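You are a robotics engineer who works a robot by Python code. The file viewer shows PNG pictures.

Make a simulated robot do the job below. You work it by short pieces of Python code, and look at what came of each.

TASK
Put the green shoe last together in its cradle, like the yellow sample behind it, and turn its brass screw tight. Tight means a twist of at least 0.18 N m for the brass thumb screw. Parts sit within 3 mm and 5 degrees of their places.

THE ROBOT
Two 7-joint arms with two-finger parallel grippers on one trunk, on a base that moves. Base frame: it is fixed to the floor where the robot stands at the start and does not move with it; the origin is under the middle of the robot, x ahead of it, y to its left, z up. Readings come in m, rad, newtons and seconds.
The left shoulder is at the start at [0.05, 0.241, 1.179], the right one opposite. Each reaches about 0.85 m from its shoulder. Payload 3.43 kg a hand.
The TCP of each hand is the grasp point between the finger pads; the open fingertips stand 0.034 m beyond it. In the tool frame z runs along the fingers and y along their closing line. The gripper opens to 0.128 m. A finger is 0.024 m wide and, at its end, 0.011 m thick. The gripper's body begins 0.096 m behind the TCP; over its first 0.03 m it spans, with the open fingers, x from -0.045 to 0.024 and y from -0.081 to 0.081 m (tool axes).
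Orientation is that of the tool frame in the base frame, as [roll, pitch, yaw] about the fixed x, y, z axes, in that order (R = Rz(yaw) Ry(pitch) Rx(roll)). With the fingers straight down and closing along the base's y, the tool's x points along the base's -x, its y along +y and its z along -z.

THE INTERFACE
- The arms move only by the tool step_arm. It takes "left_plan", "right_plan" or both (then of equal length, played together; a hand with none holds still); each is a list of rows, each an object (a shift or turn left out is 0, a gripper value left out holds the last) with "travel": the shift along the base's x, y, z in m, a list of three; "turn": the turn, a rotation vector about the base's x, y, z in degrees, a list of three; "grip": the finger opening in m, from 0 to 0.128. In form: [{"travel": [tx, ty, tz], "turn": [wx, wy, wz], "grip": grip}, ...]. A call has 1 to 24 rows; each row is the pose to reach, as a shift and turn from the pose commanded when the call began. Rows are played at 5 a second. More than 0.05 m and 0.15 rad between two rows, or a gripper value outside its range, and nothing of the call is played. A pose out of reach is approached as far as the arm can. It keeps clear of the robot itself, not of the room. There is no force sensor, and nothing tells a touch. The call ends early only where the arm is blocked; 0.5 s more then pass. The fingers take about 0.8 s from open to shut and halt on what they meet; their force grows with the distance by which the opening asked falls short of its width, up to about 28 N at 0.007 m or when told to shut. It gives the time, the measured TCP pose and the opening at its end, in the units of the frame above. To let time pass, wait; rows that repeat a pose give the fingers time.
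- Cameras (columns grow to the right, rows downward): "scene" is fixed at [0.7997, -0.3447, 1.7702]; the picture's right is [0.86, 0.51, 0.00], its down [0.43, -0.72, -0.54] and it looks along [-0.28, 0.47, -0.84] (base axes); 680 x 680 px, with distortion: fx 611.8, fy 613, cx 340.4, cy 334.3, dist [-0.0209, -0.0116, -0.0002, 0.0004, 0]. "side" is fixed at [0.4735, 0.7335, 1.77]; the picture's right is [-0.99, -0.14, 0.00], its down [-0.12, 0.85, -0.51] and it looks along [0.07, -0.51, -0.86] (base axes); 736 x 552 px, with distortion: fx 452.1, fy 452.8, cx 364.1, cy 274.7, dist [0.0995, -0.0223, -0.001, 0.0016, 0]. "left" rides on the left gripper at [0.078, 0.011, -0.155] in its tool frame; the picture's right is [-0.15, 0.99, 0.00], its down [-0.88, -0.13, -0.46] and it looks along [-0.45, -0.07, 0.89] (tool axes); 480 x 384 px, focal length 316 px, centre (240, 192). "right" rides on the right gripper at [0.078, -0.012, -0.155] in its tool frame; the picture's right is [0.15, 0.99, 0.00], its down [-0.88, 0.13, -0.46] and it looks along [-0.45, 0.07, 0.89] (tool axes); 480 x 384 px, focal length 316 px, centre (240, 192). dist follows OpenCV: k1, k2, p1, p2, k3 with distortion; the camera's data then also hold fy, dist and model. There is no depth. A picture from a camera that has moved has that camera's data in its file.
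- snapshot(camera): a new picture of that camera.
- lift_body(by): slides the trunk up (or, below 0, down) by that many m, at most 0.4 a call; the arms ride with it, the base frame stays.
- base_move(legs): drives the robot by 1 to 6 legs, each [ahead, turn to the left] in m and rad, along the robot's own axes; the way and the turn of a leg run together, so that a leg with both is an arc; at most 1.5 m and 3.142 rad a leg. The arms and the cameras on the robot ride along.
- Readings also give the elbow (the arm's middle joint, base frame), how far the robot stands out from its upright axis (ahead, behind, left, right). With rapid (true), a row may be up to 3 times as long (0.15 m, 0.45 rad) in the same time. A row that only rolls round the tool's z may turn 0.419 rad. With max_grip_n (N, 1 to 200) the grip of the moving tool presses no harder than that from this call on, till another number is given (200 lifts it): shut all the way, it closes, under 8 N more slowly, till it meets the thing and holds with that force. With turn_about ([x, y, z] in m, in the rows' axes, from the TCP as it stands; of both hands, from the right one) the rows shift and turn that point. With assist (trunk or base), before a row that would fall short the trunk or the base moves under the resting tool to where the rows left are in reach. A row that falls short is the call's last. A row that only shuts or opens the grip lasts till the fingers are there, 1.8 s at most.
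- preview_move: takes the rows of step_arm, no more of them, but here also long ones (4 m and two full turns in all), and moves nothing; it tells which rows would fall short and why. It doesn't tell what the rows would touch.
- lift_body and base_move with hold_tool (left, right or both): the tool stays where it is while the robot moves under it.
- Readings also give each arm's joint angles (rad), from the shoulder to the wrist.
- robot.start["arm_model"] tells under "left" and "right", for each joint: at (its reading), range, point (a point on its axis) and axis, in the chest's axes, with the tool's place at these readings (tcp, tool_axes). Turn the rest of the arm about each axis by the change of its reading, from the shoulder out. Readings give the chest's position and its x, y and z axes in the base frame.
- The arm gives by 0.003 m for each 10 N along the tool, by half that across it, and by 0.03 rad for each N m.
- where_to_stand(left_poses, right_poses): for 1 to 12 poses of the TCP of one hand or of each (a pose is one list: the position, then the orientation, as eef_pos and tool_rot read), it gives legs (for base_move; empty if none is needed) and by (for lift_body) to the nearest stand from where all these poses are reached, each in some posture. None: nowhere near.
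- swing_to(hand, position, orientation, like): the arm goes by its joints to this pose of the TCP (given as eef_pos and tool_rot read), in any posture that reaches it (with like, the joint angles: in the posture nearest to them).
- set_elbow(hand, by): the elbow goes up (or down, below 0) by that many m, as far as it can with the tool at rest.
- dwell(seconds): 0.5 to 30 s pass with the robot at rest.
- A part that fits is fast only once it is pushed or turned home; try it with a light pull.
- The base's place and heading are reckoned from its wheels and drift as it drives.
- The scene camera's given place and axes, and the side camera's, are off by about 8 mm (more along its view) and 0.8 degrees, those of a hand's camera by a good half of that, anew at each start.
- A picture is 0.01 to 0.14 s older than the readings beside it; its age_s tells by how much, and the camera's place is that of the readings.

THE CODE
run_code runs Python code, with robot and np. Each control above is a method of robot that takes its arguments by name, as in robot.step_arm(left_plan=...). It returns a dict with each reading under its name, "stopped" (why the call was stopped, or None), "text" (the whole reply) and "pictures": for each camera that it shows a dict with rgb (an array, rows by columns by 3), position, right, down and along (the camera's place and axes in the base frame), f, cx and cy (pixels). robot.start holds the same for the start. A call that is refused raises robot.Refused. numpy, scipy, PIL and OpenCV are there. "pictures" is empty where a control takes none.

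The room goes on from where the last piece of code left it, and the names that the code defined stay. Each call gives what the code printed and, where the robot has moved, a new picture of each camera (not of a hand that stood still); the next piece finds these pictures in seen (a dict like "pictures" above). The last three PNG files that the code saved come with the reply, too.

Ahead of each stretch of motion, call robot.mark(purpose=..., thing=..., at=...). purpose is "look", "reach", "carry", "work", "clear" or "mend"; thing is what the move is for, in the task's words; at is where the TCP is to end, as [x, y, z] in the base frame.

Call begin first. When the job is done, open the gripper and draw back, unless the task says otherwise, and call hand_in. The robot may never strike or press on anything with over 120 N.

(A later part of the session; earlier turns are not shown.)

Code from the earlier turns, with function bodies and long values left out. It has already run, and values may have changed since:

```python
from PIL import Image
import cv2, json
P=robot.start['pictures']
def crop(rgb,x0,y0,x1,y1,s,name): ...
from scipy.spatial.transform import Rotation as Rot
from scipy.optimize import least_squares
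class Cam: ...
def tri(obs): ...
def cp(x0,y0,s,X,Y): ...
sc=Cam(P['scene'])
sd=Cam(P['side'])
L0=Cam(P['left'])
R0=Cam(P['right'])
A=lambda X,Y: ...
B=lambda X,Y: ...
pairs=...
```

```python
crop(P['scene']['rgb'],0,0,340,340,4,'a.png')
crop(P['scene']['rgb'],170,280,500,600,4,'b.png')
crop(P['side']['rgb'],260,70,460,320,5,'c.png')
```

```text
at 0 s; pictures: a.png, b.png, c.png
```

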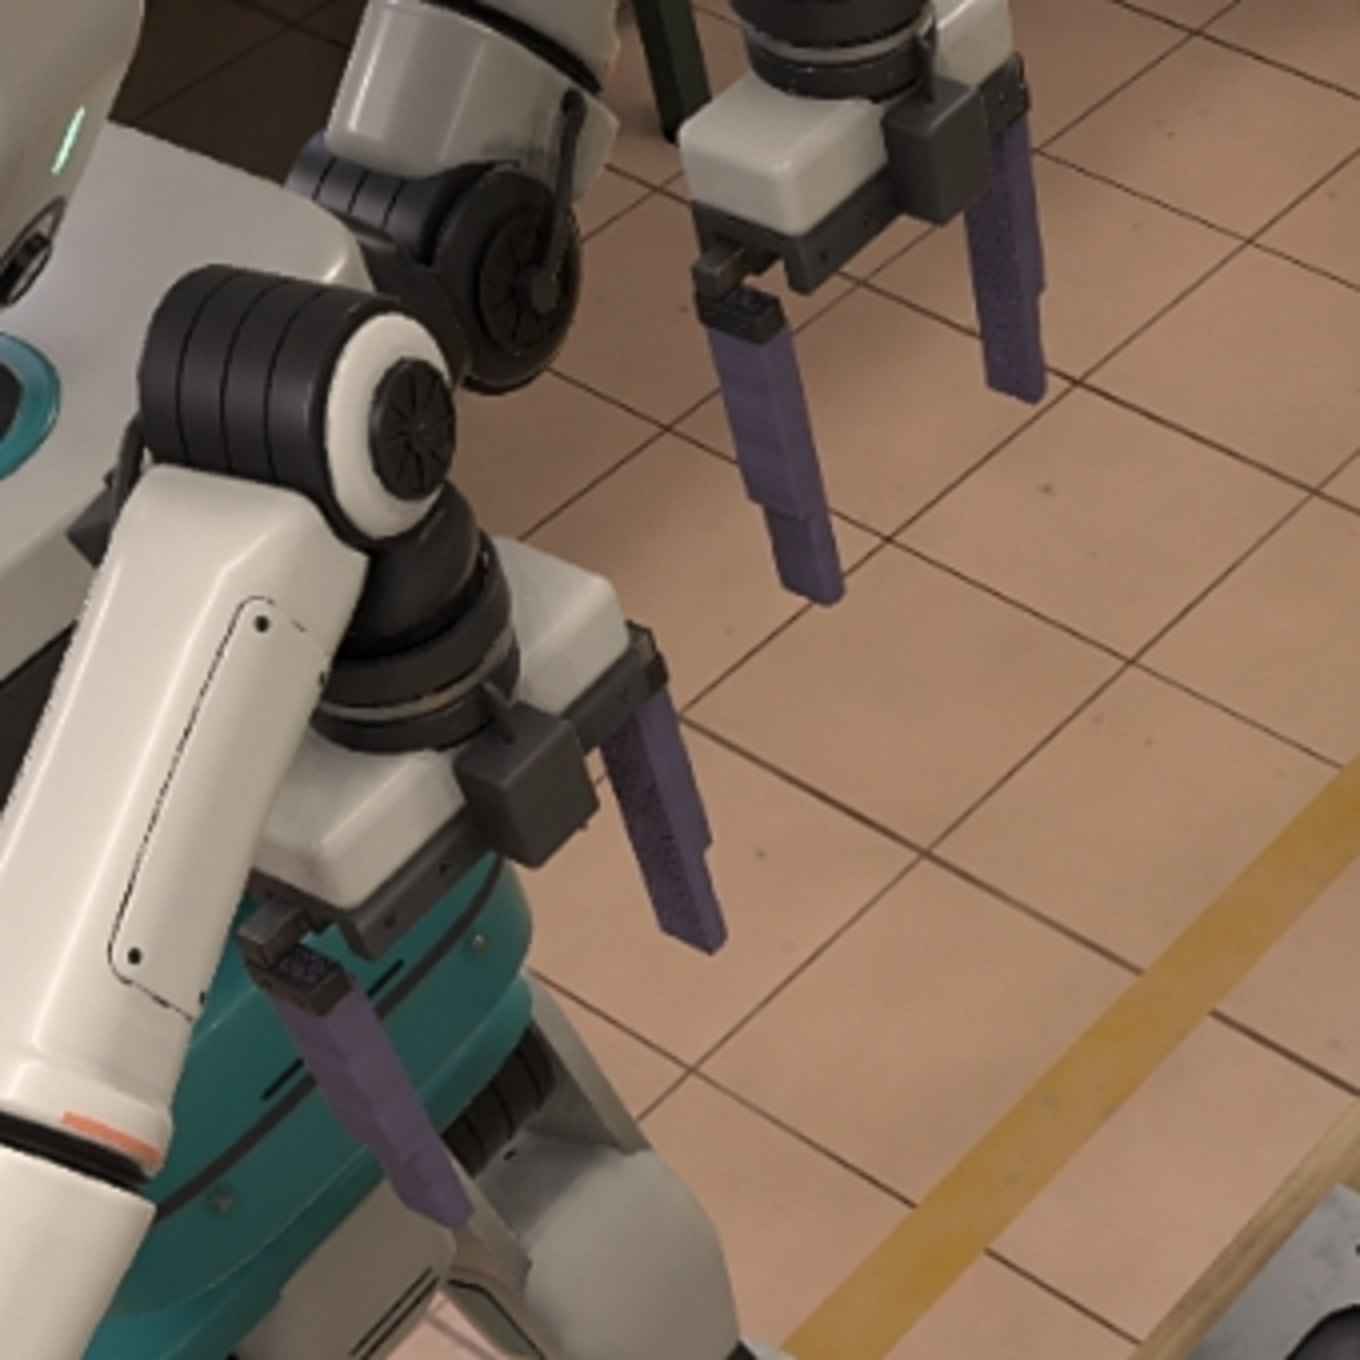

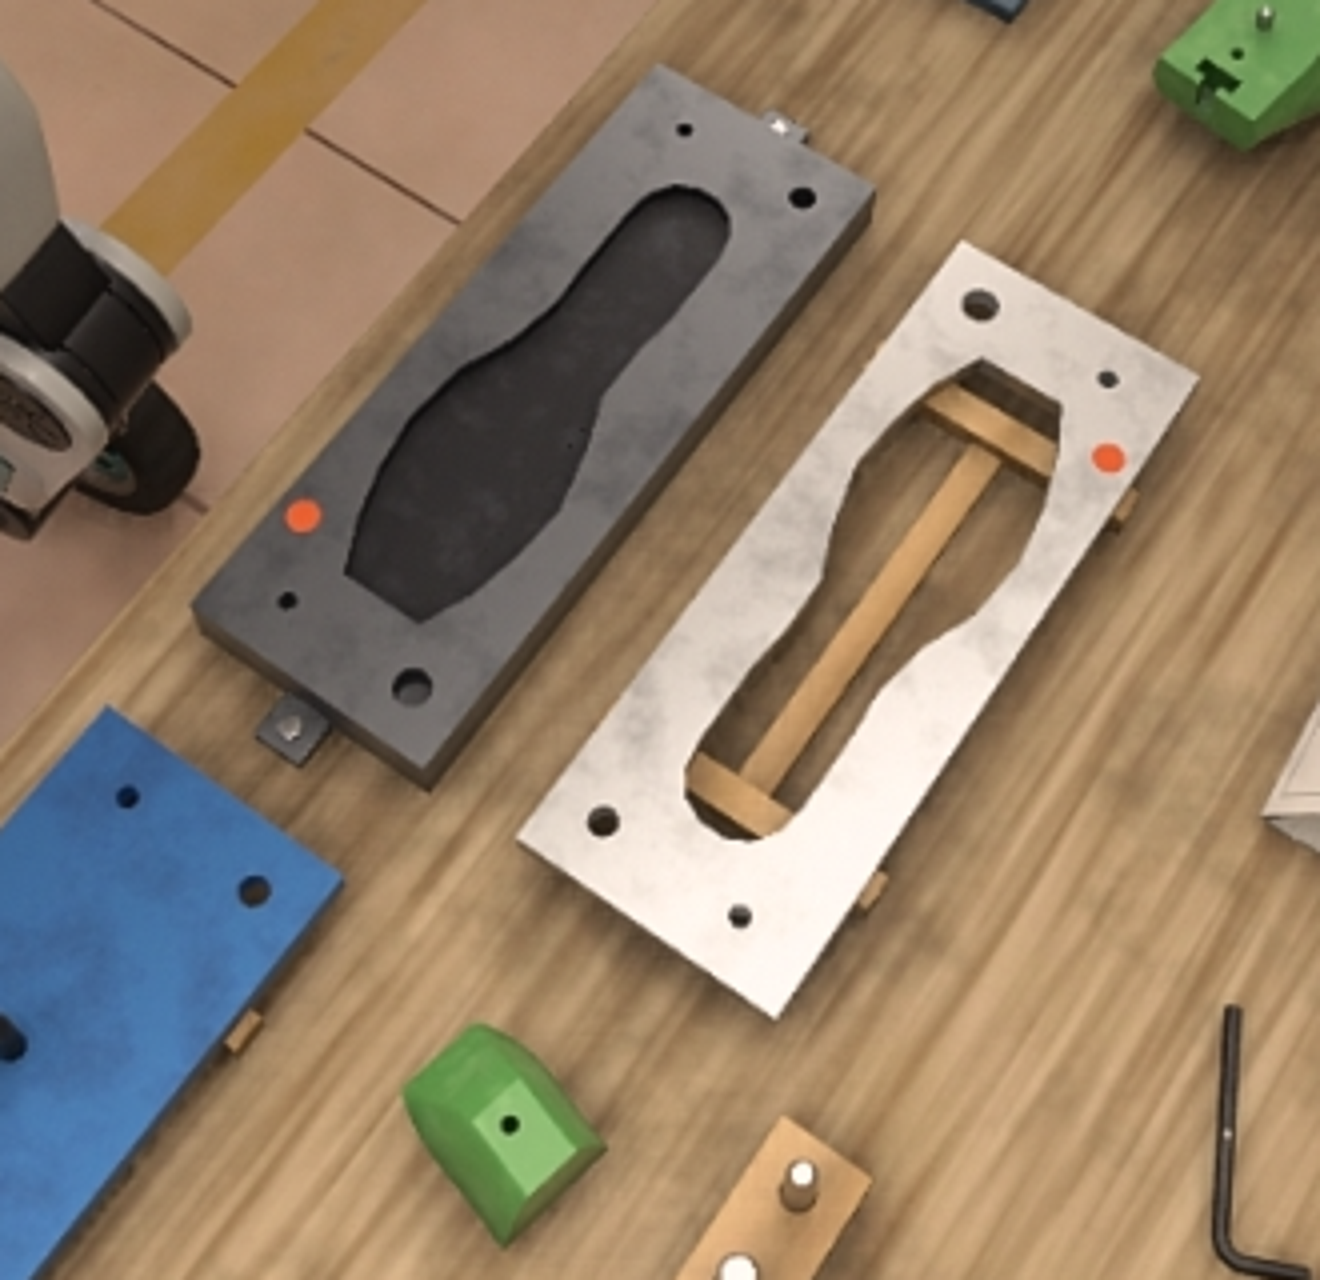

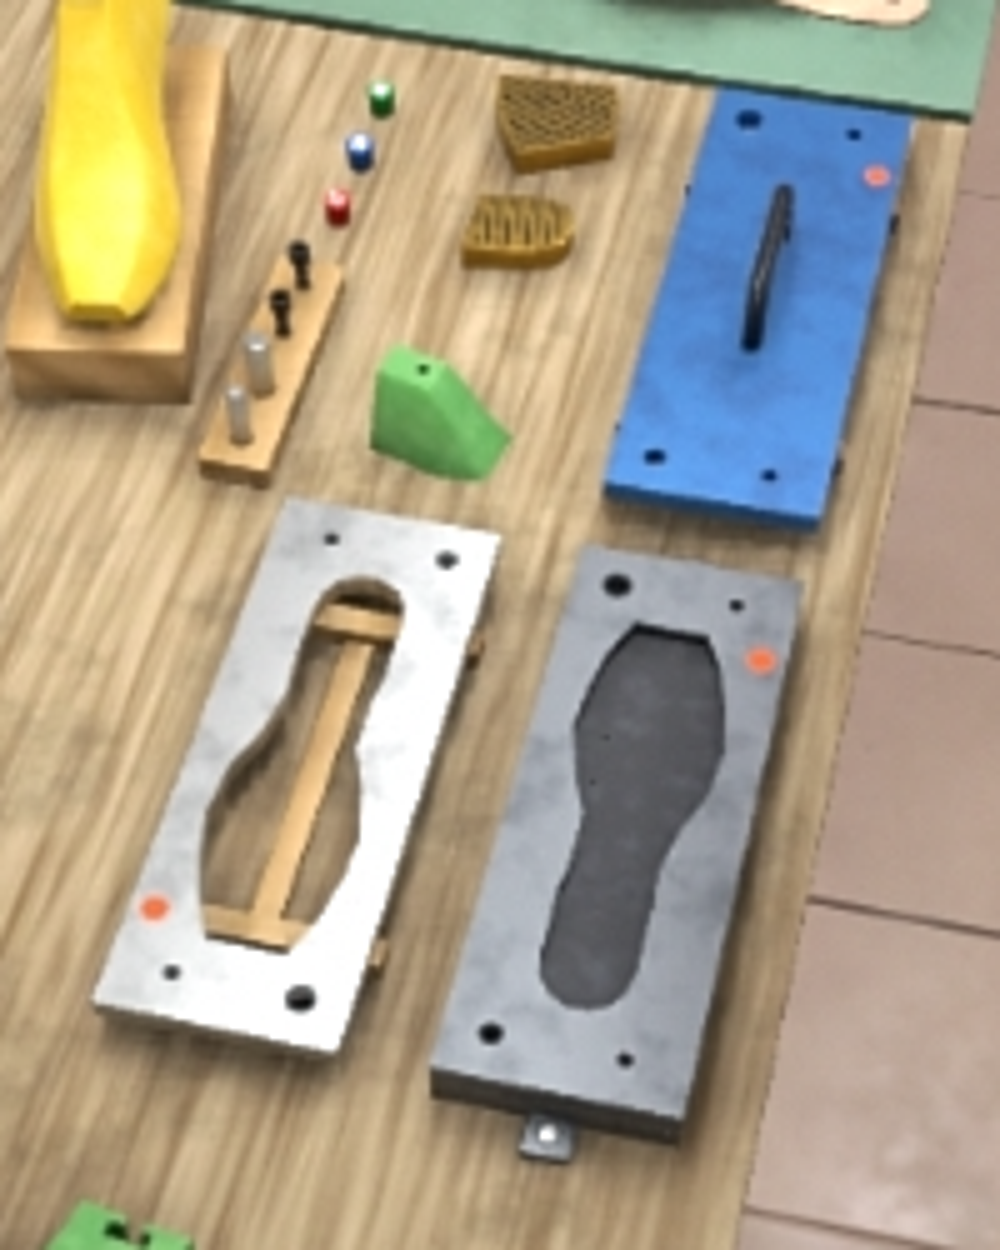

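```python
from scipy.ndimage import map_coordinates, gaussian_filter
def gray(rgb): return rgb.astype(float)@np.array([.3,.5,.2])
def ref_cross(rgb,uv,r=7):
    g=gray(rgb); u0,v0=uv
    x0,y0=int(round(u0)),int(round(v0))
    xs=np.arange(max(0,x0-r),min(g.shape[1],x0+r+1)); ys=np.arange(max(0,y0-r),min(g.shape[0],y0+r+1))
    X,Y=np.meshgrid(xs,ys); G=g[Y,X]; bg=np.median(G)
    angs=np.radians(np.arange(0,180,3)); t=np.linspace(-r,r,29)
    sco=np.array([map_coordinates(g,[v0+t*np.sin(a),u0+t*np.cos(a)],order=1,mode='nearest').mean() for a in angs])
    a1=angs[np.argmin(sco)]; dd=np.abs(np.sin(angs-a1)); a2=angs[np.argmin(np.where(dd>.6,sco,1e9))]
    def f(p):
        u,v,a,b,c1,c2,s,b0,bx,by=p
        d1=(X-u)*np.sin(a)-(Y-v)*np.cos(a); d2=(X-u)*np.sin(b)-(Y-v)*np.cos(b)
        m=(b0+bx*(X-u0)+by*(Y-v0))*(1-c1*np.exp(-d1**2/2/s**2))*(1-c2*np.exp(-d2**2/2/s**2))
        return (m-G).ravel()
    p=least_squares(f,[u0,v0,a1,a2,.3,.3,.7,bg,0,0]).x
    return (p[0],p[1])
def ref_blob(rgb,uv,r=4,sign=-1,ch=None):
    g=gray(rgb) if ch is None else rgb.astype(float)@np.array(ch)
    u,v=uv
    for it in range(3):
        t=np.arange(-r,r+.01,.25); X,Y=np.meshgrid(t,t); G=sign*map_coordinates(g,[v+Y,u+X],order=3,mode='nearest')
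        RR=np.hypot(X,Y); bg=np.median(G[(RR>r*.8)&(RR<=r)]); mx=G[RR<r*.7].max()
        w=np.clip((G-bg)/(mx-bg)-.3,0,.4)*(RR<=r)
        u+=(w*X).sum()/w.sum(); v+=(w*Y).sum()/w.sum()
    return (u,v)
tiles={'L0':[cp(0,0,3,*p) for p in [(147,160),(404,143),(660,124),(922,104),(1188,86),(224,407),(453,393),(681,378),(914,363),(1150,348),(1390,333)]],
'R0':[cp(0,0,3,*p) for p in [(645,29),(908,101),(1160,170),(1398,234),(81,177),(346,240),(596,301),(833,360),(1057,415),(1271,468)]],
'sd':[cp(400,0,3,*p) for p in [(236,613),(214,777),(188,968),(158,1198),(123,1479),(696,1077),(719,1337),(946,912)]],
'sc':[cp(0,0,4,*p) for p in [(1198,33),(1249,241),(1078,382),(1312,491),(667,428),(889,539),(1129,660),(926,851),(692,1071),(660,188)]]}
C0={'L0':L0,'R0':R0,'sd':sd,'sc':sc}
for k in tiles:
    t2=[ref_cross(C0[k].rgb,p) for p in tiles[k]]
    print(k)
    for a,b in zip(tiles[k],t2): print(np.round(b,1),np.round(np.array(b)-a,1),np.round(C0[k].onz(b,0)[0,:2],3))
    tiles[k]=t2
```

```text
L0
[48.9 53. ] [0.2 0. ] [ 0.157 -0.463]
[133.6  46.9] [-0.7 -0.4] [ 0.184 -0.135]
[219.4  40.7] [-0.2 -0.3] [0.21  0.192]
[306.7  34.5] [-0.3  0.1] [0.237 0.519]
[395.5  28.2] [-0.1 -0.1] [0.264 0.846]
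[ 74.6 135.3] [ 0.3 -0. ] [ 0.482 -0.49 ]
[150.1 130.5] [-0.6 -0.2] [ 0.508 -0.162]
[226.7 125.6] [ 0. -0.] [0.535 0.165]
[304.3 120.7] [-0. -0.] [0.561 0.493]
[383.  115.6] [ 0. -0.] [0.588 0.819]
[462.8 110.5] [-0.2 -0.1] [0.614 1.146]
R0
[214.1   8.9] [-0.6 -0.4] [ 0.171 -0.127]
[302.5  33.3] [ 0.2 -0. ] [0.2   0.199]
[386.   56.4] [-0.4  0.1] [0.23  0.527]
[464.9  78.2] [-0.7  0.5] [0.259 0.856]
[26.8 58.6] [ 0.1 -0.1] [ 0.435 -0.806]
[114.6  80.1] [-0.4  0.4] [ 0.465 -0.482]
[197.8 100.4] [-0.6  0.4] [ 0.494 -0.157]
[276.7 119.8] [-0.6  0.1] [0.524 0.169]
[351.7 138.1] [-0.3  0.1] [0.554 0.497]
[423.  155.6] [-0.3 -0.1] [0.584 0.825]
sd
[478.3 203.9] [-0.  -0.1] [ 0.11  -0.798]
[470.5 258.7] [-0.5 -0. ] [ 0.141 -0.467]
[461.6 322.5] [-0.7  0.2] [ 0.173 -0.136]
[451.7 398.7] [-0.6 -0.3] [0.204 0.194]
[440.2 493. ] [-0.5  0.4] [0.236 0.525]
[631.5 358.6] [-0.2 -0.1] [-0.489 -0.074]
[639.1 444.8] [-0.3 -0.5] [-0.458  0.257]
[714.2 303.4] [-0.8 -0.2] [-0.854 -0.374]
sc
[298.4   7.7] [-0.8 -0.2] [-1.025  2.302]
[311.7  59.9] [-0.2  0. ] [-0.713  1.939]
[269.   95.2] [-0.1  0. ] [-0.737  1.605]
[328.2 122.5] [0.6 0.2] [-0.4    1.577]
[166.3 106.7] [-0.1  0.1] [-1.096  1.299]
[221.6 134.4] [-0.3  0.1] [-0.761  1.272]
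[282.3 165. ] [0.4 0.4] [-0.424  1.244]
[230.7 212.9] [-0.4  0.5] [-0.447  0.911]
[172.5 267.1] [-0.1 -0.3] [-0.471  0.579]
[163.9  46.9] [-0.8  0.2] [-1.412  1.661]
at 0 s; pictures: none, as the robot has not moved
```

```python
import copy
from scipy.sparse import lil_matrix
def rpy2R(r): return Rot.from_euler('xyz',r).as_matrix()
VIEWS={}   # name -> dict(cam, kind, stand)
OBS=[]     # (view, point, uv, sigma)
def addview(name,d,kind,stand=0,rd=None):
    VIEWS[name]=dict(cam=Cam(d),kind=kind,stand=stand)
    if rd is not None and kind in('left','right'):
        VIEWS[name]['tp']=np.array(rd[kind+'_eef_pos']); VIEWS[name]['tR']=rpy2R(rd[kind+'_tool_rot'])
addview('sc',P['scene'],'scene'); addview('sd',P['side'],'side'); addview('L0',P['left'],'left',0,robot.start); addview('R0',P['right'],'right',0,robot.start)
def ob(v,n,uv,s=.4): 
    global OBS
    OBS=[o for o in OBS if not(o[0]==v and o[1]==n)]; OBS.append((v,n,np.array(uv,float),s))
ang=np.radians(-5.1); 
def tile_idx(xy):
    d=np.array(xy)-[0.205,0.195]; c,s=np.cos(ang),np.sin(ang)
    return int(round((c*d[0]+s*d[1])/.33)),int(round((-s*d[0]+c*d[1])/.33))
for k in tiles:
    for b in tiles[k]: ob(k,('T',)+tile_idx(C0[k].onz(b,0)[0,:2]),b,.25)
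A2=lambda X,Y:cp(170,280,4,X,Y); B2=lambda X,Y:cp(260,70,5,X,Y); C3=lambda X,Y:cp(0,0,3,X,Y)
blobs={'m1':dict(sc=A2(684,129),sd=B2(625,1059),L0=C3(684,694)),'m2':dict(sc=A2(802,197),sd=B2(490,1033),L0=C3(693,778),R0=C3(1016,785)),
'm3':dict(sc=A2(288,600),sd=B2(737,605),R0=C3(562,592)),'m4':dict(sc=A2(412,687),sd=B2(617,584),R0=C3(544,690)),
'w1':dict(sc=A2(980,304),sd=B2(300,997)),'w2':dict(sc=A2(1108,379),sd=B2(172,972)),'w3':dict(sc=A2(603,821),sd=B2(447,559)),'w4':dict(sc=A2(740,915),sd=B2(332,539)),
'b1':dict(sc=A2(128,797),sd=B2(769,475),L0=C3(73,723)),'b2':dict(sc=A2(254,890),sd=B2(655,457),R0=C3(370,650)),
'cone_hole':dict(sc=A2(510,1124),sd=B2(423,369)),'fp_hole':dict(sc=A(597,717),sd=B(362,159)),'thimble':dict(sc=A(794,304),sd=B(239,679))}
for n,d in blobs.items():
    for v,uv in d.items():
        r=7 if (n in('m4','w1','w3','b2','m2') and v=='sc') else (3 if n in('fp_hole','cone_hole','thimble') else 4.5)
        q=ref_blob(C0[v].rgb,uv,r) if n!='thimble' else uv
        if np.hypot(*(np.array(q)-uv))>.7: print(n,v,np.round(np.array(q)-uv,2)); q=uv
        ob(v,n,q,.35)
for n,d in {'r1':dict(sc=A2(303,516),sd=B2(761,660),R0=C3(631,575)),'r2':dict(sc=A2(1108,458),sd=B2(154,908)),'r3':dict(sc=(72.6,613.2),sd=B2(877,176))}.items():
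    for v,uv in d.items():
        q=ref_blob(C0[v].rgb,uv,8 if v!='sd' else 4.5,1,[1,0,-1]); ob(v,n,q,.2)
for k in ['scr+-','scr--','scr++','scr-+','pin_toe','pin1+','pin1-','pin2+','pin2-']:
    ob('sc',k,pairs[k][0],.4); ob('sd',k,pairs[k][1],.4)
ob('L0','scr--',C3(959,626),.4); ob('L0','scr+-',C3(951,759),.4); ob('L0','scr-+',C3(1402,601),.4); ob('R0','scr--',C3(1338,701),.4)
def corr(cam,p6):
    c=copy.copy(cam); c.p=cam.p+cam.R@p6[:3]; c.R=cam.R@Rot.from_rotvec(p6[3:]).as_matrix(); return c
def standT(p3):
    c,s=np.cos(p3[2]),np.sin(p3[2]); return np.array([[c,-s,0],[s,c,0],[0,0,1]]),np.array([p3[0],p3[1],0])
SOL={}
def bundle(verbose=True):
    cnt={}
    for o in OBS: cnt[o[1]]=cnt.get(o[1],0)+1
    obs=[o for o in OBS if isinstance(o[1],tuple) or cnt[o[1]]>1]
    pts=sorted({o[1] for o in obs if not isinstance(o[1],tuple)})
    hv=[v for v in VIEWS if VIEWS[v]['kind'] in('left','right') and any(o[0]==v for o in obs)]
    idx={}; x0=[]; sig=[]
    def add(n,v,s):
        v=SOL.get(n,v); idx[n]=slice(len(x0),len(x0)+len(v)); x0.extend(v); sig.extend(s)
    for k in('scene','side'): add(k,[0]*6,[.006,.006,.009]+[np.radians(.6)]*3)
    for k in('left','right'): add(k,[0]*6,[.0035,.0035,.005]+[np.radians(.35)]*3)
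    for v in hv: add(('v',v),[0]*6,[.0007]*3+[.0012]*3)
    add('grid',[.205,.195,ang,.33],[np.inf]*4)
    for n in pts: add(('p',n),tri([(VIEWS[o[0]]['cam'],o[2]) for o in obs if o[1]==n])[0],[np.inf]*3)
    x0=np.array(x0,float); sig=np.array(sig); m=np.isfinite(sig)
    byv={v:[o for o in obs if o[0]==v] for v in VIEWS}
    def cams(x,v):
        V=VIEWS[v]; c=V['cam']
        if v in hv: c=corr(c,x[idx[('v',v)]])
        return corr(c,x[idx[V['kind']]])
    def pt(x,n):
        if isinstance(n,tuple):
            if n[0]=='T':
                gx,gy,a,p=x[idx['grid']]; return np.array([gx+p*(n[1]*np.cos(a)-n[2]*np.sin(a)),gy+p*(n[1]*np.sin(a)+n[2]*np.cos(a)),0])
            if n[0]=='F': return np.array(n[1:])
        return x[idx[('p',n)]]
    def f(x):
        r=[]
        for v,os_ in byv.items():
            if not os_: continue
            uv=cams(x,v).proj([pt(x,o[1]) for o in os_]); r.append(((uv-np.array([o[2] for o in os_]))/np.array([o[3] for o in os_])[:,None]).ravel())
        r.append(x[m]/sig[m]); return np.concatenate(r)
    s=least_squares(f,x0,loss='soft_l1',f_scale=2,x_scale='jac'); x=s.x
    for n in idx: SOL[n]=x[idx[n]].copy()
    for v in VIEWS: VIEWS[v]['c']=cams(x,v)
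    if verbose:
        for k in('scene','side','left','right'): print(k,np.round(SOL[k][:3]*1e3,1),np.round(np.degrees(SOL[k][3:]),2))
        print('grid',SOL['grid'],'cost',s.cost,len(obs))
        for o in obs:
            e=VIEWS[o[0]]['c'].proj(pt(x,o[1]))[0]-o[2]
            if np.linalg.norm(e)/o[3]>2.5: print('  out',o[0],o[1],np.round(e,2))
    return pts
pts=bundle()
for n in pts: print(n,np.round(SOL[('p',n)],4))
```

```text
m4 sc [-0.06 -1.14]
scene [3.3 7.  2.6] [-0.44  0.9   0.47]
side [ 4.9  2.1 13.1] [-0.06 -0.37 -0.25]
left [-0.8 -1.1 -3.9] [-0.21 -0.04  0.4 ]
right [ 1.4  3.3 -3.7] [-0.45 -0.28 -0.33]
grid [ 0.21119971  0.19418253 -0.08765053  0.32914307] cost 31.37482136903279 101
b1 [ 0.4672 -0.173   0.8454]
b2 [ 0.5308 -0.1787  0.8457]
cone_hole [ 0.6629 -0.2059  0.8653]
fp_hole [0.7044 0.3481 0.8769]
m1 [0.5005 0.2039 0.8498]
m2 [0.5641 0.1985 0.8496]
m3 [ 0.4758 -0.0758  0.8499]
m4 [ 0.5395 -0.0814  0.8501]
pin1+ [0.5817 0.4157 0.8586]
pin1- [0.5063 0.4244 0.8593]
pin2+ [0.5865 0.49   0.8753]
pin2- [0.5073 0.498  0.8749]
pin_toe [0.5419 0.3791 0.8629]
r1 [ 0.4599 -0.0414  0.8497]
r2 [0.736  0.1503 0.8462]
r3 [ 0.4264 -0.4186  0.8451]
scr++ [0.6101 0.6233 0.8343]
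scr+- [0.5876 0.3638 0.8343]
scr-+ [0.5112 0.6322 0.8342]
scr-- [0.4882 0.3724 0.8339]
thimble [0.6953 0.5638 0.8889]
w1 [0.6565 0.1904 0.8455]
w2 [0.7199 0.1847 0.8458]
w3 [ 0.6317 -0.0895  0.8455]
w4 [ 0.6952 -0.0955  0.8455]
at 0 s; pictures: none, as the robot has not moved
```

```python
from PIL import ImageDraw
def view(c,x0,y0,x1,y1,s,name,pts=(),lines=(),rgb=None,gain=1.0,grid=0):
    rgb=c.rgb if rgb is None else rgb
    a=rgb[y0:y1,x0:x1]
    if gain!=1: a=(255*np.clip(a/255.,0,1)**(1/gain)).astype(np.uint8)
    im=Image.fromarray(a).resize((a.shape[1]*s,a.shape[0]*s),Image.BICUBIC); d=ImageDraw.Draw(im)
    T=lambda X:((c.proj(X)-[x0,y0]+.5)*s-.5)
    for ln in lines:
        col='red'
        if isinstance(ln,tuple): ln,col=ln
        d.line([tuple(p) for p in T(ln)],fill=col,width=1)
    if len(pts):
        for p in T(pts): d.line([p[0]-4,p[1],p[0]+4,p[1]],fill='red'); d.line([p[0],p[1]-4,p[0],p[1]+4],fill='red')
    if name: im.save(name)
    return im
def tips(tp,tR,w):
    out=[]
    for sg in(1,-1):
        q=np.array([[.012,sg*w/2,.034],[-.012,sg*w/2,.034],[-.012,sg*(w/2+.011),.034],[.012,sg*(w/2+.011),.034],[.012,sg*w/2,.034],[.012,sg*w/2,-.03]])
        out.append(tp+q@tR.T)
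    return out
def hcat(ims,name):
    W=sum(i.width for i in ims); H=max(i.height for i in ims); o=Image.new('RGB',(W,H)); x=0
    for i in ims: o.paste(i,(x,0)); x+=i.width
    o.save(name)
tl=tips(VIEWS['L0']['tp'],VIEWS['L0']['tR'],.128); tr=tips(VIEWS['R0']['tp'],VIEWS['R0']['tR'],.128)
SC=VIEWS['sc']['c']; SD=VIEWS['sd']['c']
hcat([view(SC,80,70,280,320,4,None,lines=tl+tr),view(SD,480,90,570,300,5,None,lines=tl+tr)],'a.png')
view(VIEWS['L0']['c'],100,110,400,230,5,'b.png',lines=tl,gain=1.5)
view(VIEWS['R0']['c'],100,110,400,230,5,'c.png',lines=tr,gain=1.5)
print('table edge',SD.onz([(363,535),(410,310),(452,95),(32,452)],.823))
print('legs L',VIEWS['L0']['c'].onz([C3(1000,418),C3(280,463),C3(190,467),C3(1180,418)],0))
print('legs R',VIEWS['R0']['c'].onz([C3(1115,493),C3(380,318),C3(282,296)],0))
print('knee',tri([(VIEWS['L0']['c'],C3(540,88)),(SD,cp(400,0,3,275,1020))]))
print('wheel',SD.onz([cp(400,0,3,372,1217)],.1))
```

```text
table edge [[ 0.47844057  0.70328319  0.823     ]
 [ 0.43447704  0.25518301  0.823     ]
 [ 0.37713287 -0.49612114  0.823     ]
 [ 1.114965    0.64864279  0.823     ]]
legs L [[ 0.66633626  0.61192976  0.        ]
 [ 0.57336519 -0.44359642  0.        ]
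 [ 0.55902856 -0.57770606  0.        ]
 [ 0.70615155  0.87003813  0.        ]]
legs R [[ 0.66695303  0.61526107  0.        ]
 [ 0.57351917 -0.44669851  0.        ]
 [ 0.56394061 -0.57582482  0.        ]]
knee (array([0.16220165, 0.12686873, 0.43879953]), [array([-0.15,  0.39]), array([0.26, 0.21])])
wheel [[-0.02622545  0.20808248  0.1       ]]
at 0 s; pictures: a.png, b.png, c.png
```

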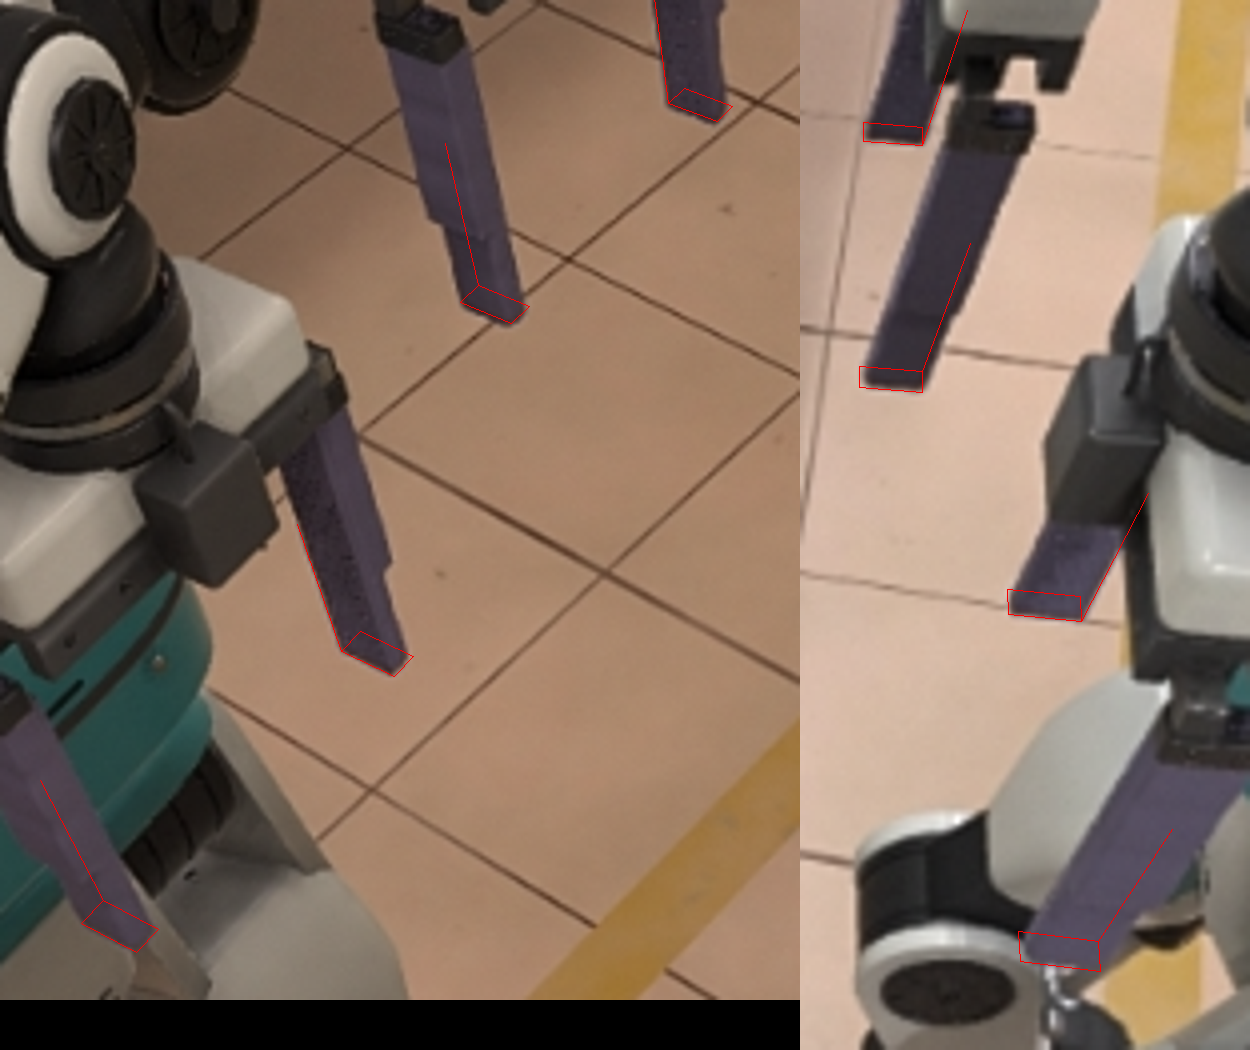

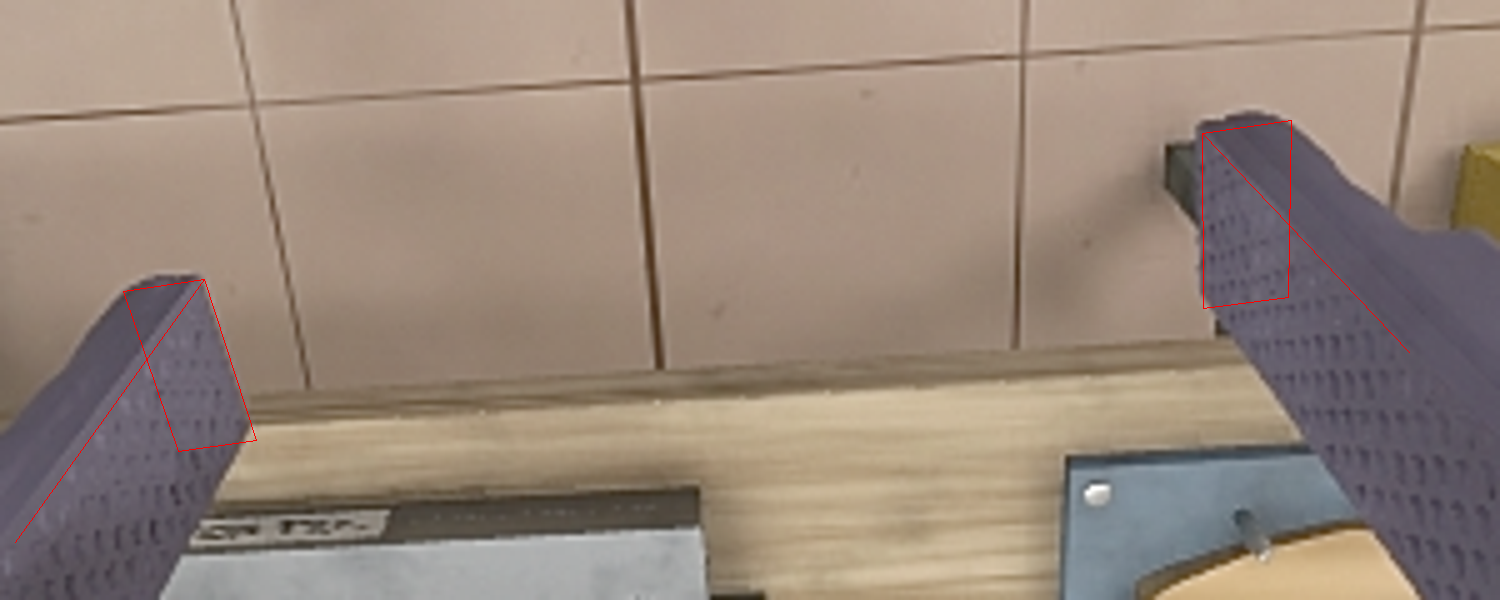

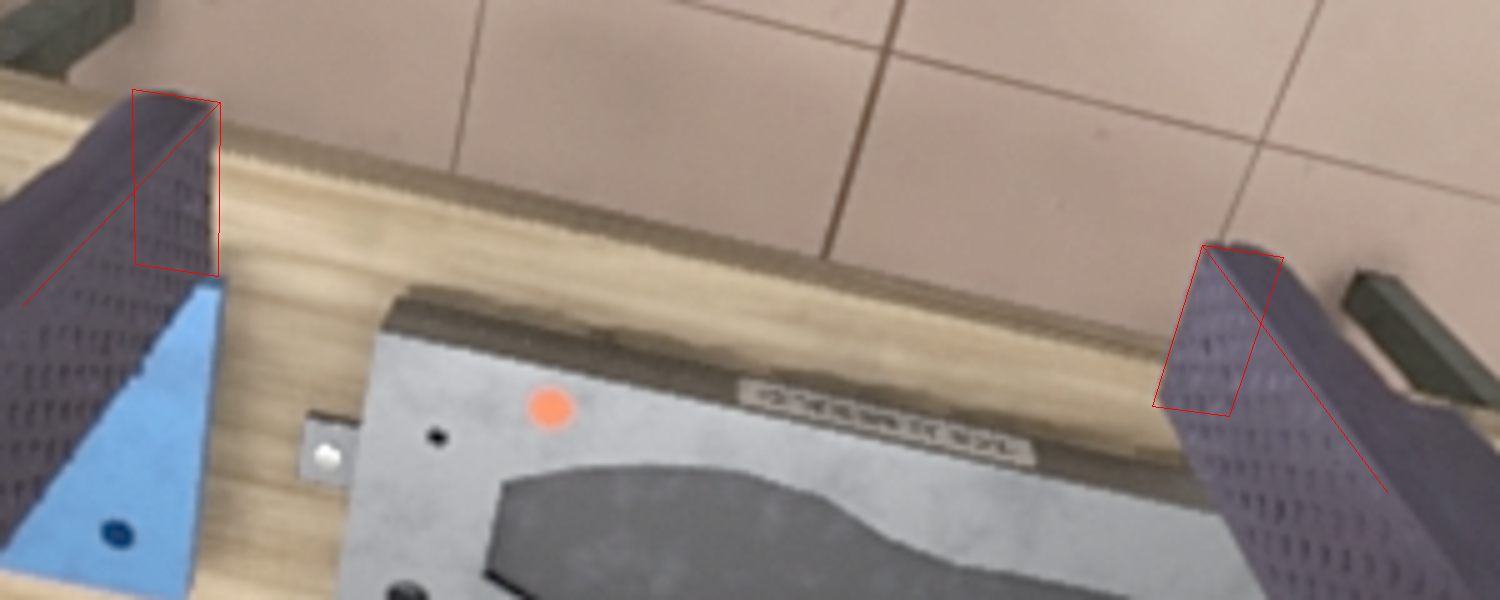

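```python
np.set_printoptions(precision=4,suppress=True,linewidth=150)
for k,(a,b) in pairs.items():
    X,e=tri([(SC,a),(SD,b)]); print(k,X,e)
def ticks(im,x0,y0,s,step=10):
    d=ImageDraw.Draw(im)
    for x in range((x0//step+1)*step,x0+im.width//s,step):
        X=(x-x0+.5)*s-.5; d.line([X,0,X,6],fill='yellow'); d.text((X+2,4),str(x),fill='yellow')
    for y in range((y0//step+1)*step,y0+im.height//s,step):
        Y=(y-y0+.5)*s-.5; d.line([0,Y,6,Y],fill='yellow'); d.text((8,Y-5),str(y),fill='yellow')
    return im
hcat([view(SC,452,245,532,325,10,None),view(SD,240,305,305,400,10,None)],'a.png')
hcat([view(SC,492,198,552,256,12,None),view(SD,225,408,285,458,12,None)],'b.png')
hcat([view(SC,498,305,546,358,12,None),view(SD,222,290,262,332,14,None)],'c.png')
```

```text
scr+- [0.5877 0.3638 0.8344] [array([0.1 , 0.02]), array([ 0.09, -0.01])]
scr-- [0.4886 0.3719 0.8344] [array([-0.18, -0.04]), array([-0.17,  0.03])]
scr++ [0.6101 0.6233 0.8343] [array([0.13, 0.01]), array([ 0.14, -0.02])]
scr-+ [0.5112 0.6321 0.8342] [array([0.03, 0.  ]), array([ 0.03, -0.01])]
pin_toe [0.5419 0.3791 0.8629] [array([-0.07, -0.01]), array([-0.07,  0.01])]
pin1+ [0.5817 0.4157 0.8586] [array([-0.16, -0.03]), array([-0.15,  0.02])]
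pin1- [0.5063 0.4244 0.8593] [array([-0.01, -0.  ]), array([-0.01,  0.  ])]
pin2+ [0.5865 0.49   0.8753] [array([0.06, 0.01]), array([ 0.06, -0.01])]
pin2- [0.5073 0.498  0.8749] [array([-0.12, -0.02]), array([-0.12,  0.02])]
thimble [0.6953 0.5638 0.8889] [array([0., 0.]), array([ 0., -0.])]
tkey [0.7478 0.5684 0.8528] [array([0.08, 0.  ]), array([ 0.09, -0.01])]
dowel [0.7078 0.3662 0.8895] [array([0.05, 0.  ]), array([ 0.04, -0.  ])]
hole [0.7044 0.3481 0.8772] [array([-0.18, -0.02]), array([-0.15,  0.01])]
screw [0.8045 0.3262 0.8906] [array([-0.07, -0.  ]), array([-0.06,  0.  ])]
fp_back+ [0.7242 0.3214 0.8737] [array([-0.11, -0.01]), array([-0.09,  0.01])]
fp_back- [0.6744 0.3322 0.8724] [array([-0.25, -0.03]), array([-0.21,  0.02])]
fp_front+ [0.734  0.3882 0.8848] [array([-0.21, -0.01]), array([-0.18,  0.01])]
fp_front- [0.6976 0.3959 0.8864] [array([-0.45, -0.04]), array([-0.4 ,  0.04])]
cone_hole [ 0.663  -0.2059  0.8652] [array([0.13, 0.03]), array([ 0.07, -0.01])]
at 0 s; pictures: a.png, b.png, c.png
```

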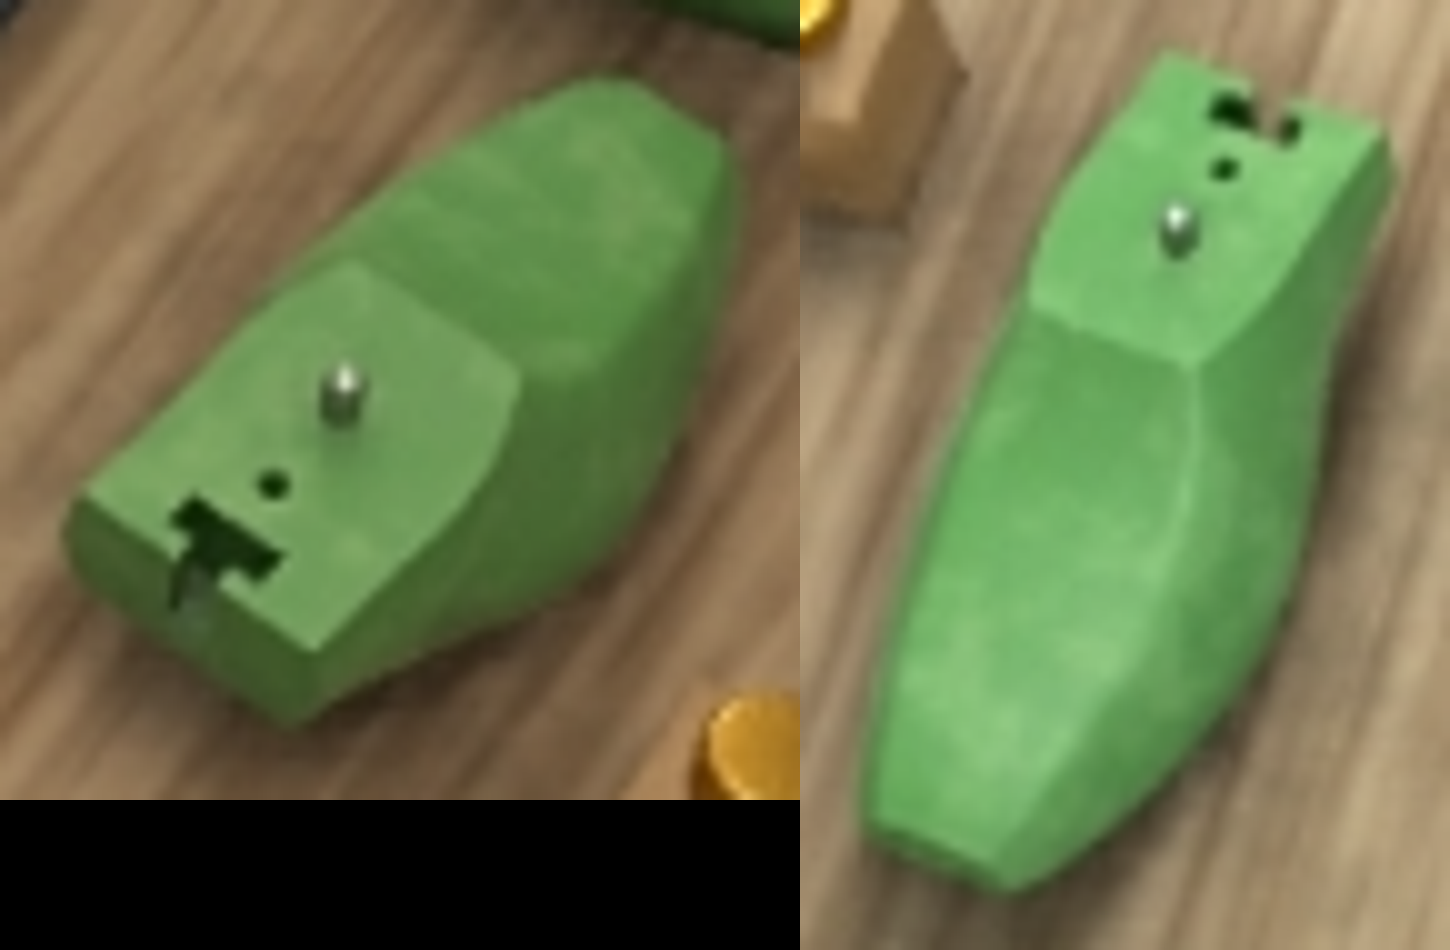

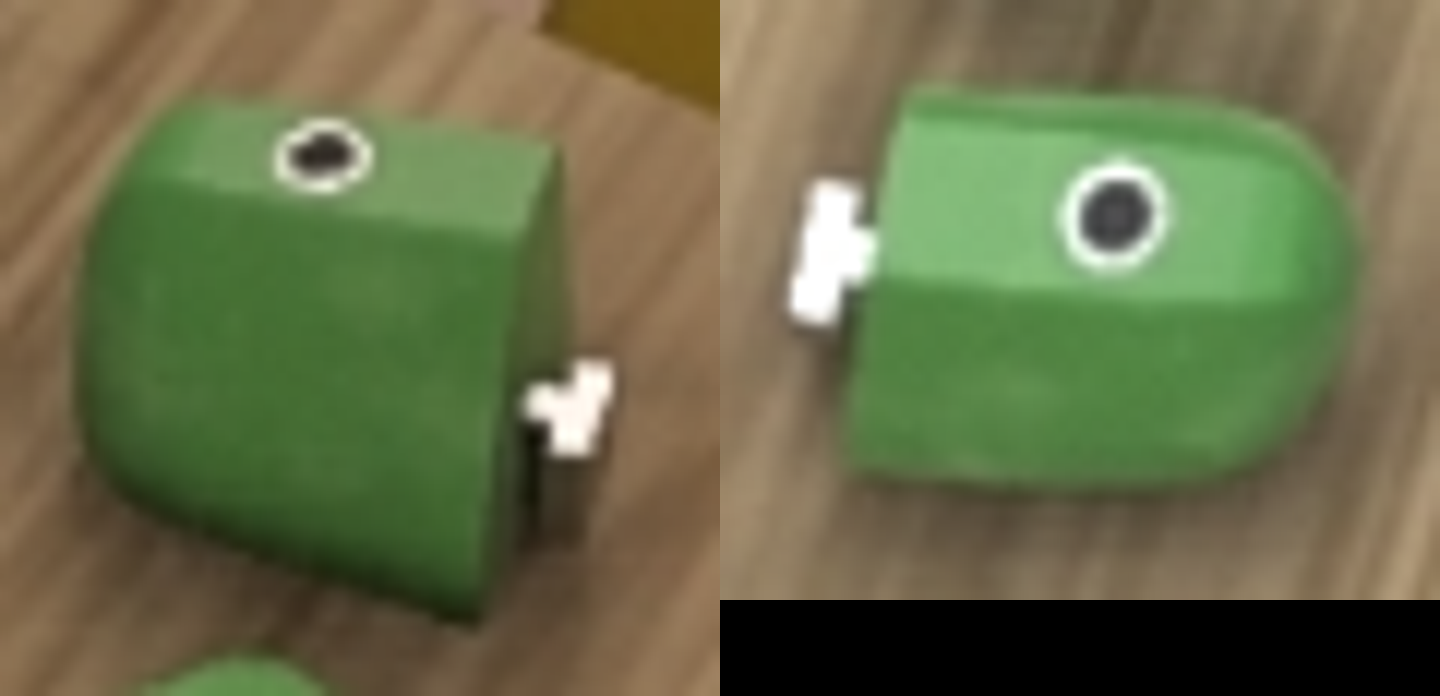

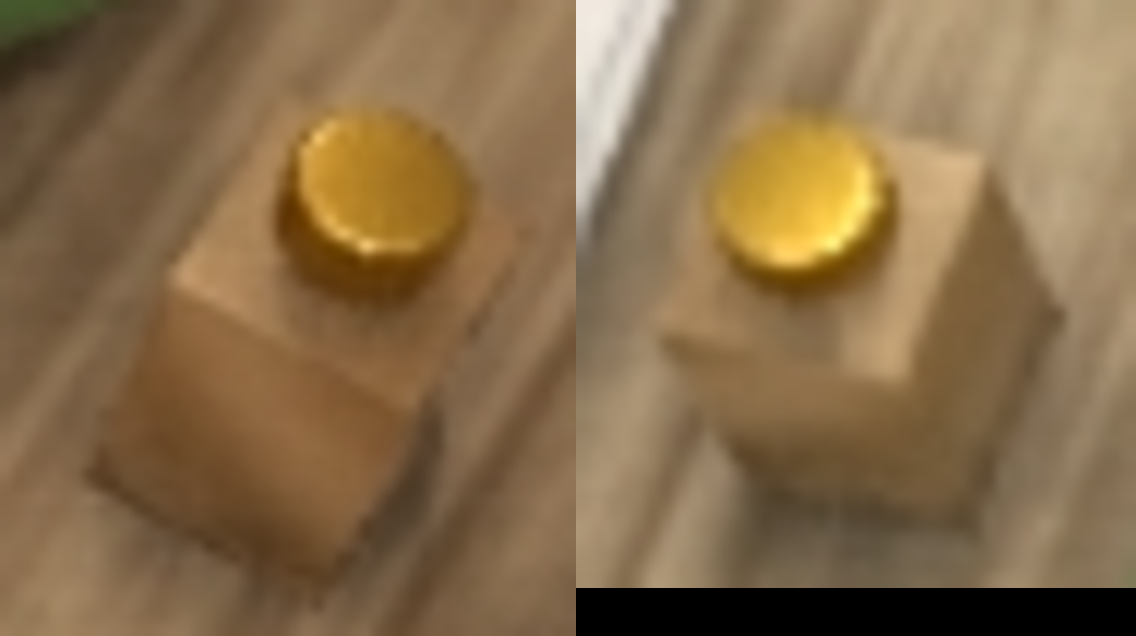

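```python
def T2(n,a,b,ca=None,cb=None):
    X,e=tri([(ca or SC,a),(cb or SD,b)]); print(n,X,e[0],e[1]); return X
a=lambda X,Y:cp(452,245,10,X,Y); b=lambda X,Y:cp(240,305,10,X-800,Y)
fb1=T2('fp back+',a(316,650),b(1166,48)); fb2=T2('fp back-',a(84,491),b(1382,125))
ff1=T2('fp front+',a(519,374),b(1030,297)); ff2=T2('fp front-',a(357,258),b(1192,367))
ft1=T2('toe+',a(723,140),b(872,818)); ft2=T2('toe-',a(625,76),b(1000,862))
T2('dowel top',a(346,376),b(1177,213))
a=lambda X,Y:cp(492,198,12,X,Y); b=lambda X,Y:cp(225,408,12,X-720,Y)
h1=T2('heel top front -y',a(516,240),b(905,117)); h2=T2('heel top front +y',a(556,143),b(877,280))
h3=T2('thimble',a(323,156),b(1114,215)); h4=T2('heel top back -y',a(150,180),b(1300,165)); h5=T2('heel top back +y',a(195,97),b(1295,305))
k1=T2('key -y',a(570,452),b(838,184)); k2=T2('key +y',a(597,364),b(812,322)); k3=T2('key root',a(530,398),b(872,258))
a=lambda X,Y:cp(498,305,12,X,Y); b=lambda X,Y:cp(222,290,14,X-576,Y)
T2('knob top',a(382,180),b(797,192)); T2('blk top --',a(172,280),b(985,152)); T2('blk bot --',a(85,475),b(1062,318)); T2('blk top ++',a(525,230),b(660,335))
a=lambda X,Y:cp(250,515,10,X,Y); b=lambda X,Y:cp(320,125,14,X,Y)
c1=T2('cone top back+y',a(640,522),b(220,272)); c2=T2('cone top back-y',a(517,640),b(275,195)); c3=T2('cone top front+y',a(500,346),b(358,318)); c4=T2('cone top front-y',a(381,453),b(412,243))
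c5=T2('cone bot back+y',a(720,520),b(195,485)); c6=T2('cone bot front+y',a(395,203),b(515,572)); c7=T2('cone bot front-y',a(205,378),b(598,458))
print(SC.onz(a(460,772),c5[2]))
hcat([view(SC,366,160,496,290,8,None)],'a.png')
hcat([view(SD,255,40,315,155,10,None),view(SC,360,610,460,680,8,None)],'b.png')
```

```text
fp back+ [0.7246 0.3205 0.874 ] [-0.19 -0.02] [-0.16  0.01]
fp back- [0.6745 0.332  0.8738] [-0.29 -0.04] [-0.25  0.03]
fp front+ [0.7344 0.386  0.8866] [-0.04 -0.  ] [-0.04  0.  ]
fp front- [0.6983 0.3964 0.8859] [-0.32 -0.03] [-0.29  0.03]
toe+ [0.7456 0.4867 0.8535] [0.27 0.01] [ 0.26 -0.03]
toe- [0.7209 0.4922 0.8522] [-1.15 -0.06] [-1.11  0.12]
dowel top [0.7078 0.3656 0.8917] [-0.16 -0.01] [-0.13  0.01]
heel top front -y [0.7296 0.5553 0.8952] [-0.14 -0.  ] [-0.15  0.02]
heel top front +y [0.7274 0.579  0.8948] [-0.43 -0.  ] [-0.46  0.06]
thimble [0.6954 0.5638 0.8886] [-0.02 -0.  ] [-0.02  0.  ]
heel top back -y [0.6713 0.5516 0.8813] [-0.31 -0.02] [-0.32  0.04]
heel top back +y [0.6689 0.5723 0.881 ] [-1.39 -0.07] [-1.49  0.2 ]
key -y [0.7499 0.5583 0.8532] [-0.21 -0.  ] [-0.22  0.02]
key +y [0.7474 0.5791 0.8533] [-0.11 -0.  ] [-0.11  0.01]
key root [0.7408 0.5681 0.8518] [0.24 0.  ] [ 0.25 -0.03]
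knob top [0.8038 0.3267 0.8934] [-0.08 -0.  ] [-0.06  0.  ]
blk top -- [0.7835 0.308  0.8764] [0. 0.] [ 0. -0.]
blk bot -- [0.7832 0.3093 0.8204] [-0.21 -0.02] [-0.17  0.01]
blk top ++ [0.8251 0.3442 0.8735] [-0.1 -0. ] [-0.08  0.  ]
cone top back+y [ 0.6872 -0.2012  0.8643] [-0.04 -0.01] [-0.02  0.  ]
cone top back-y [ 0.6802 -0.2233  0.8644] [-0.19 -0.05] [-0.1   0.02]
cone top front+y [ 0.6578 -0.1908  0.8663] [0.01 0.  ] [ 0.01 -0.  ]
cone top front-y [ 0.6508 -0.2118  0.8666] [-0.16 -0.04] [-0.08  0.02]
cone bot back+y [ 0.6921 -0.1878  0.8205] [0.32 0.08] [ 0.17 -0.03]
cone bot front+y [ 0.6252 -0.173   0.821 ] [-0.19 -0.05] [-0.1   0.02]
cone bot front-y [ 0.6138 -0.2085  0.8183] [-0.22 -0.06] [-0.12  0.03]
[[ 0.6768 -0.2368  0.8205]]
at 0 s; pictures: a.png, b.png
```

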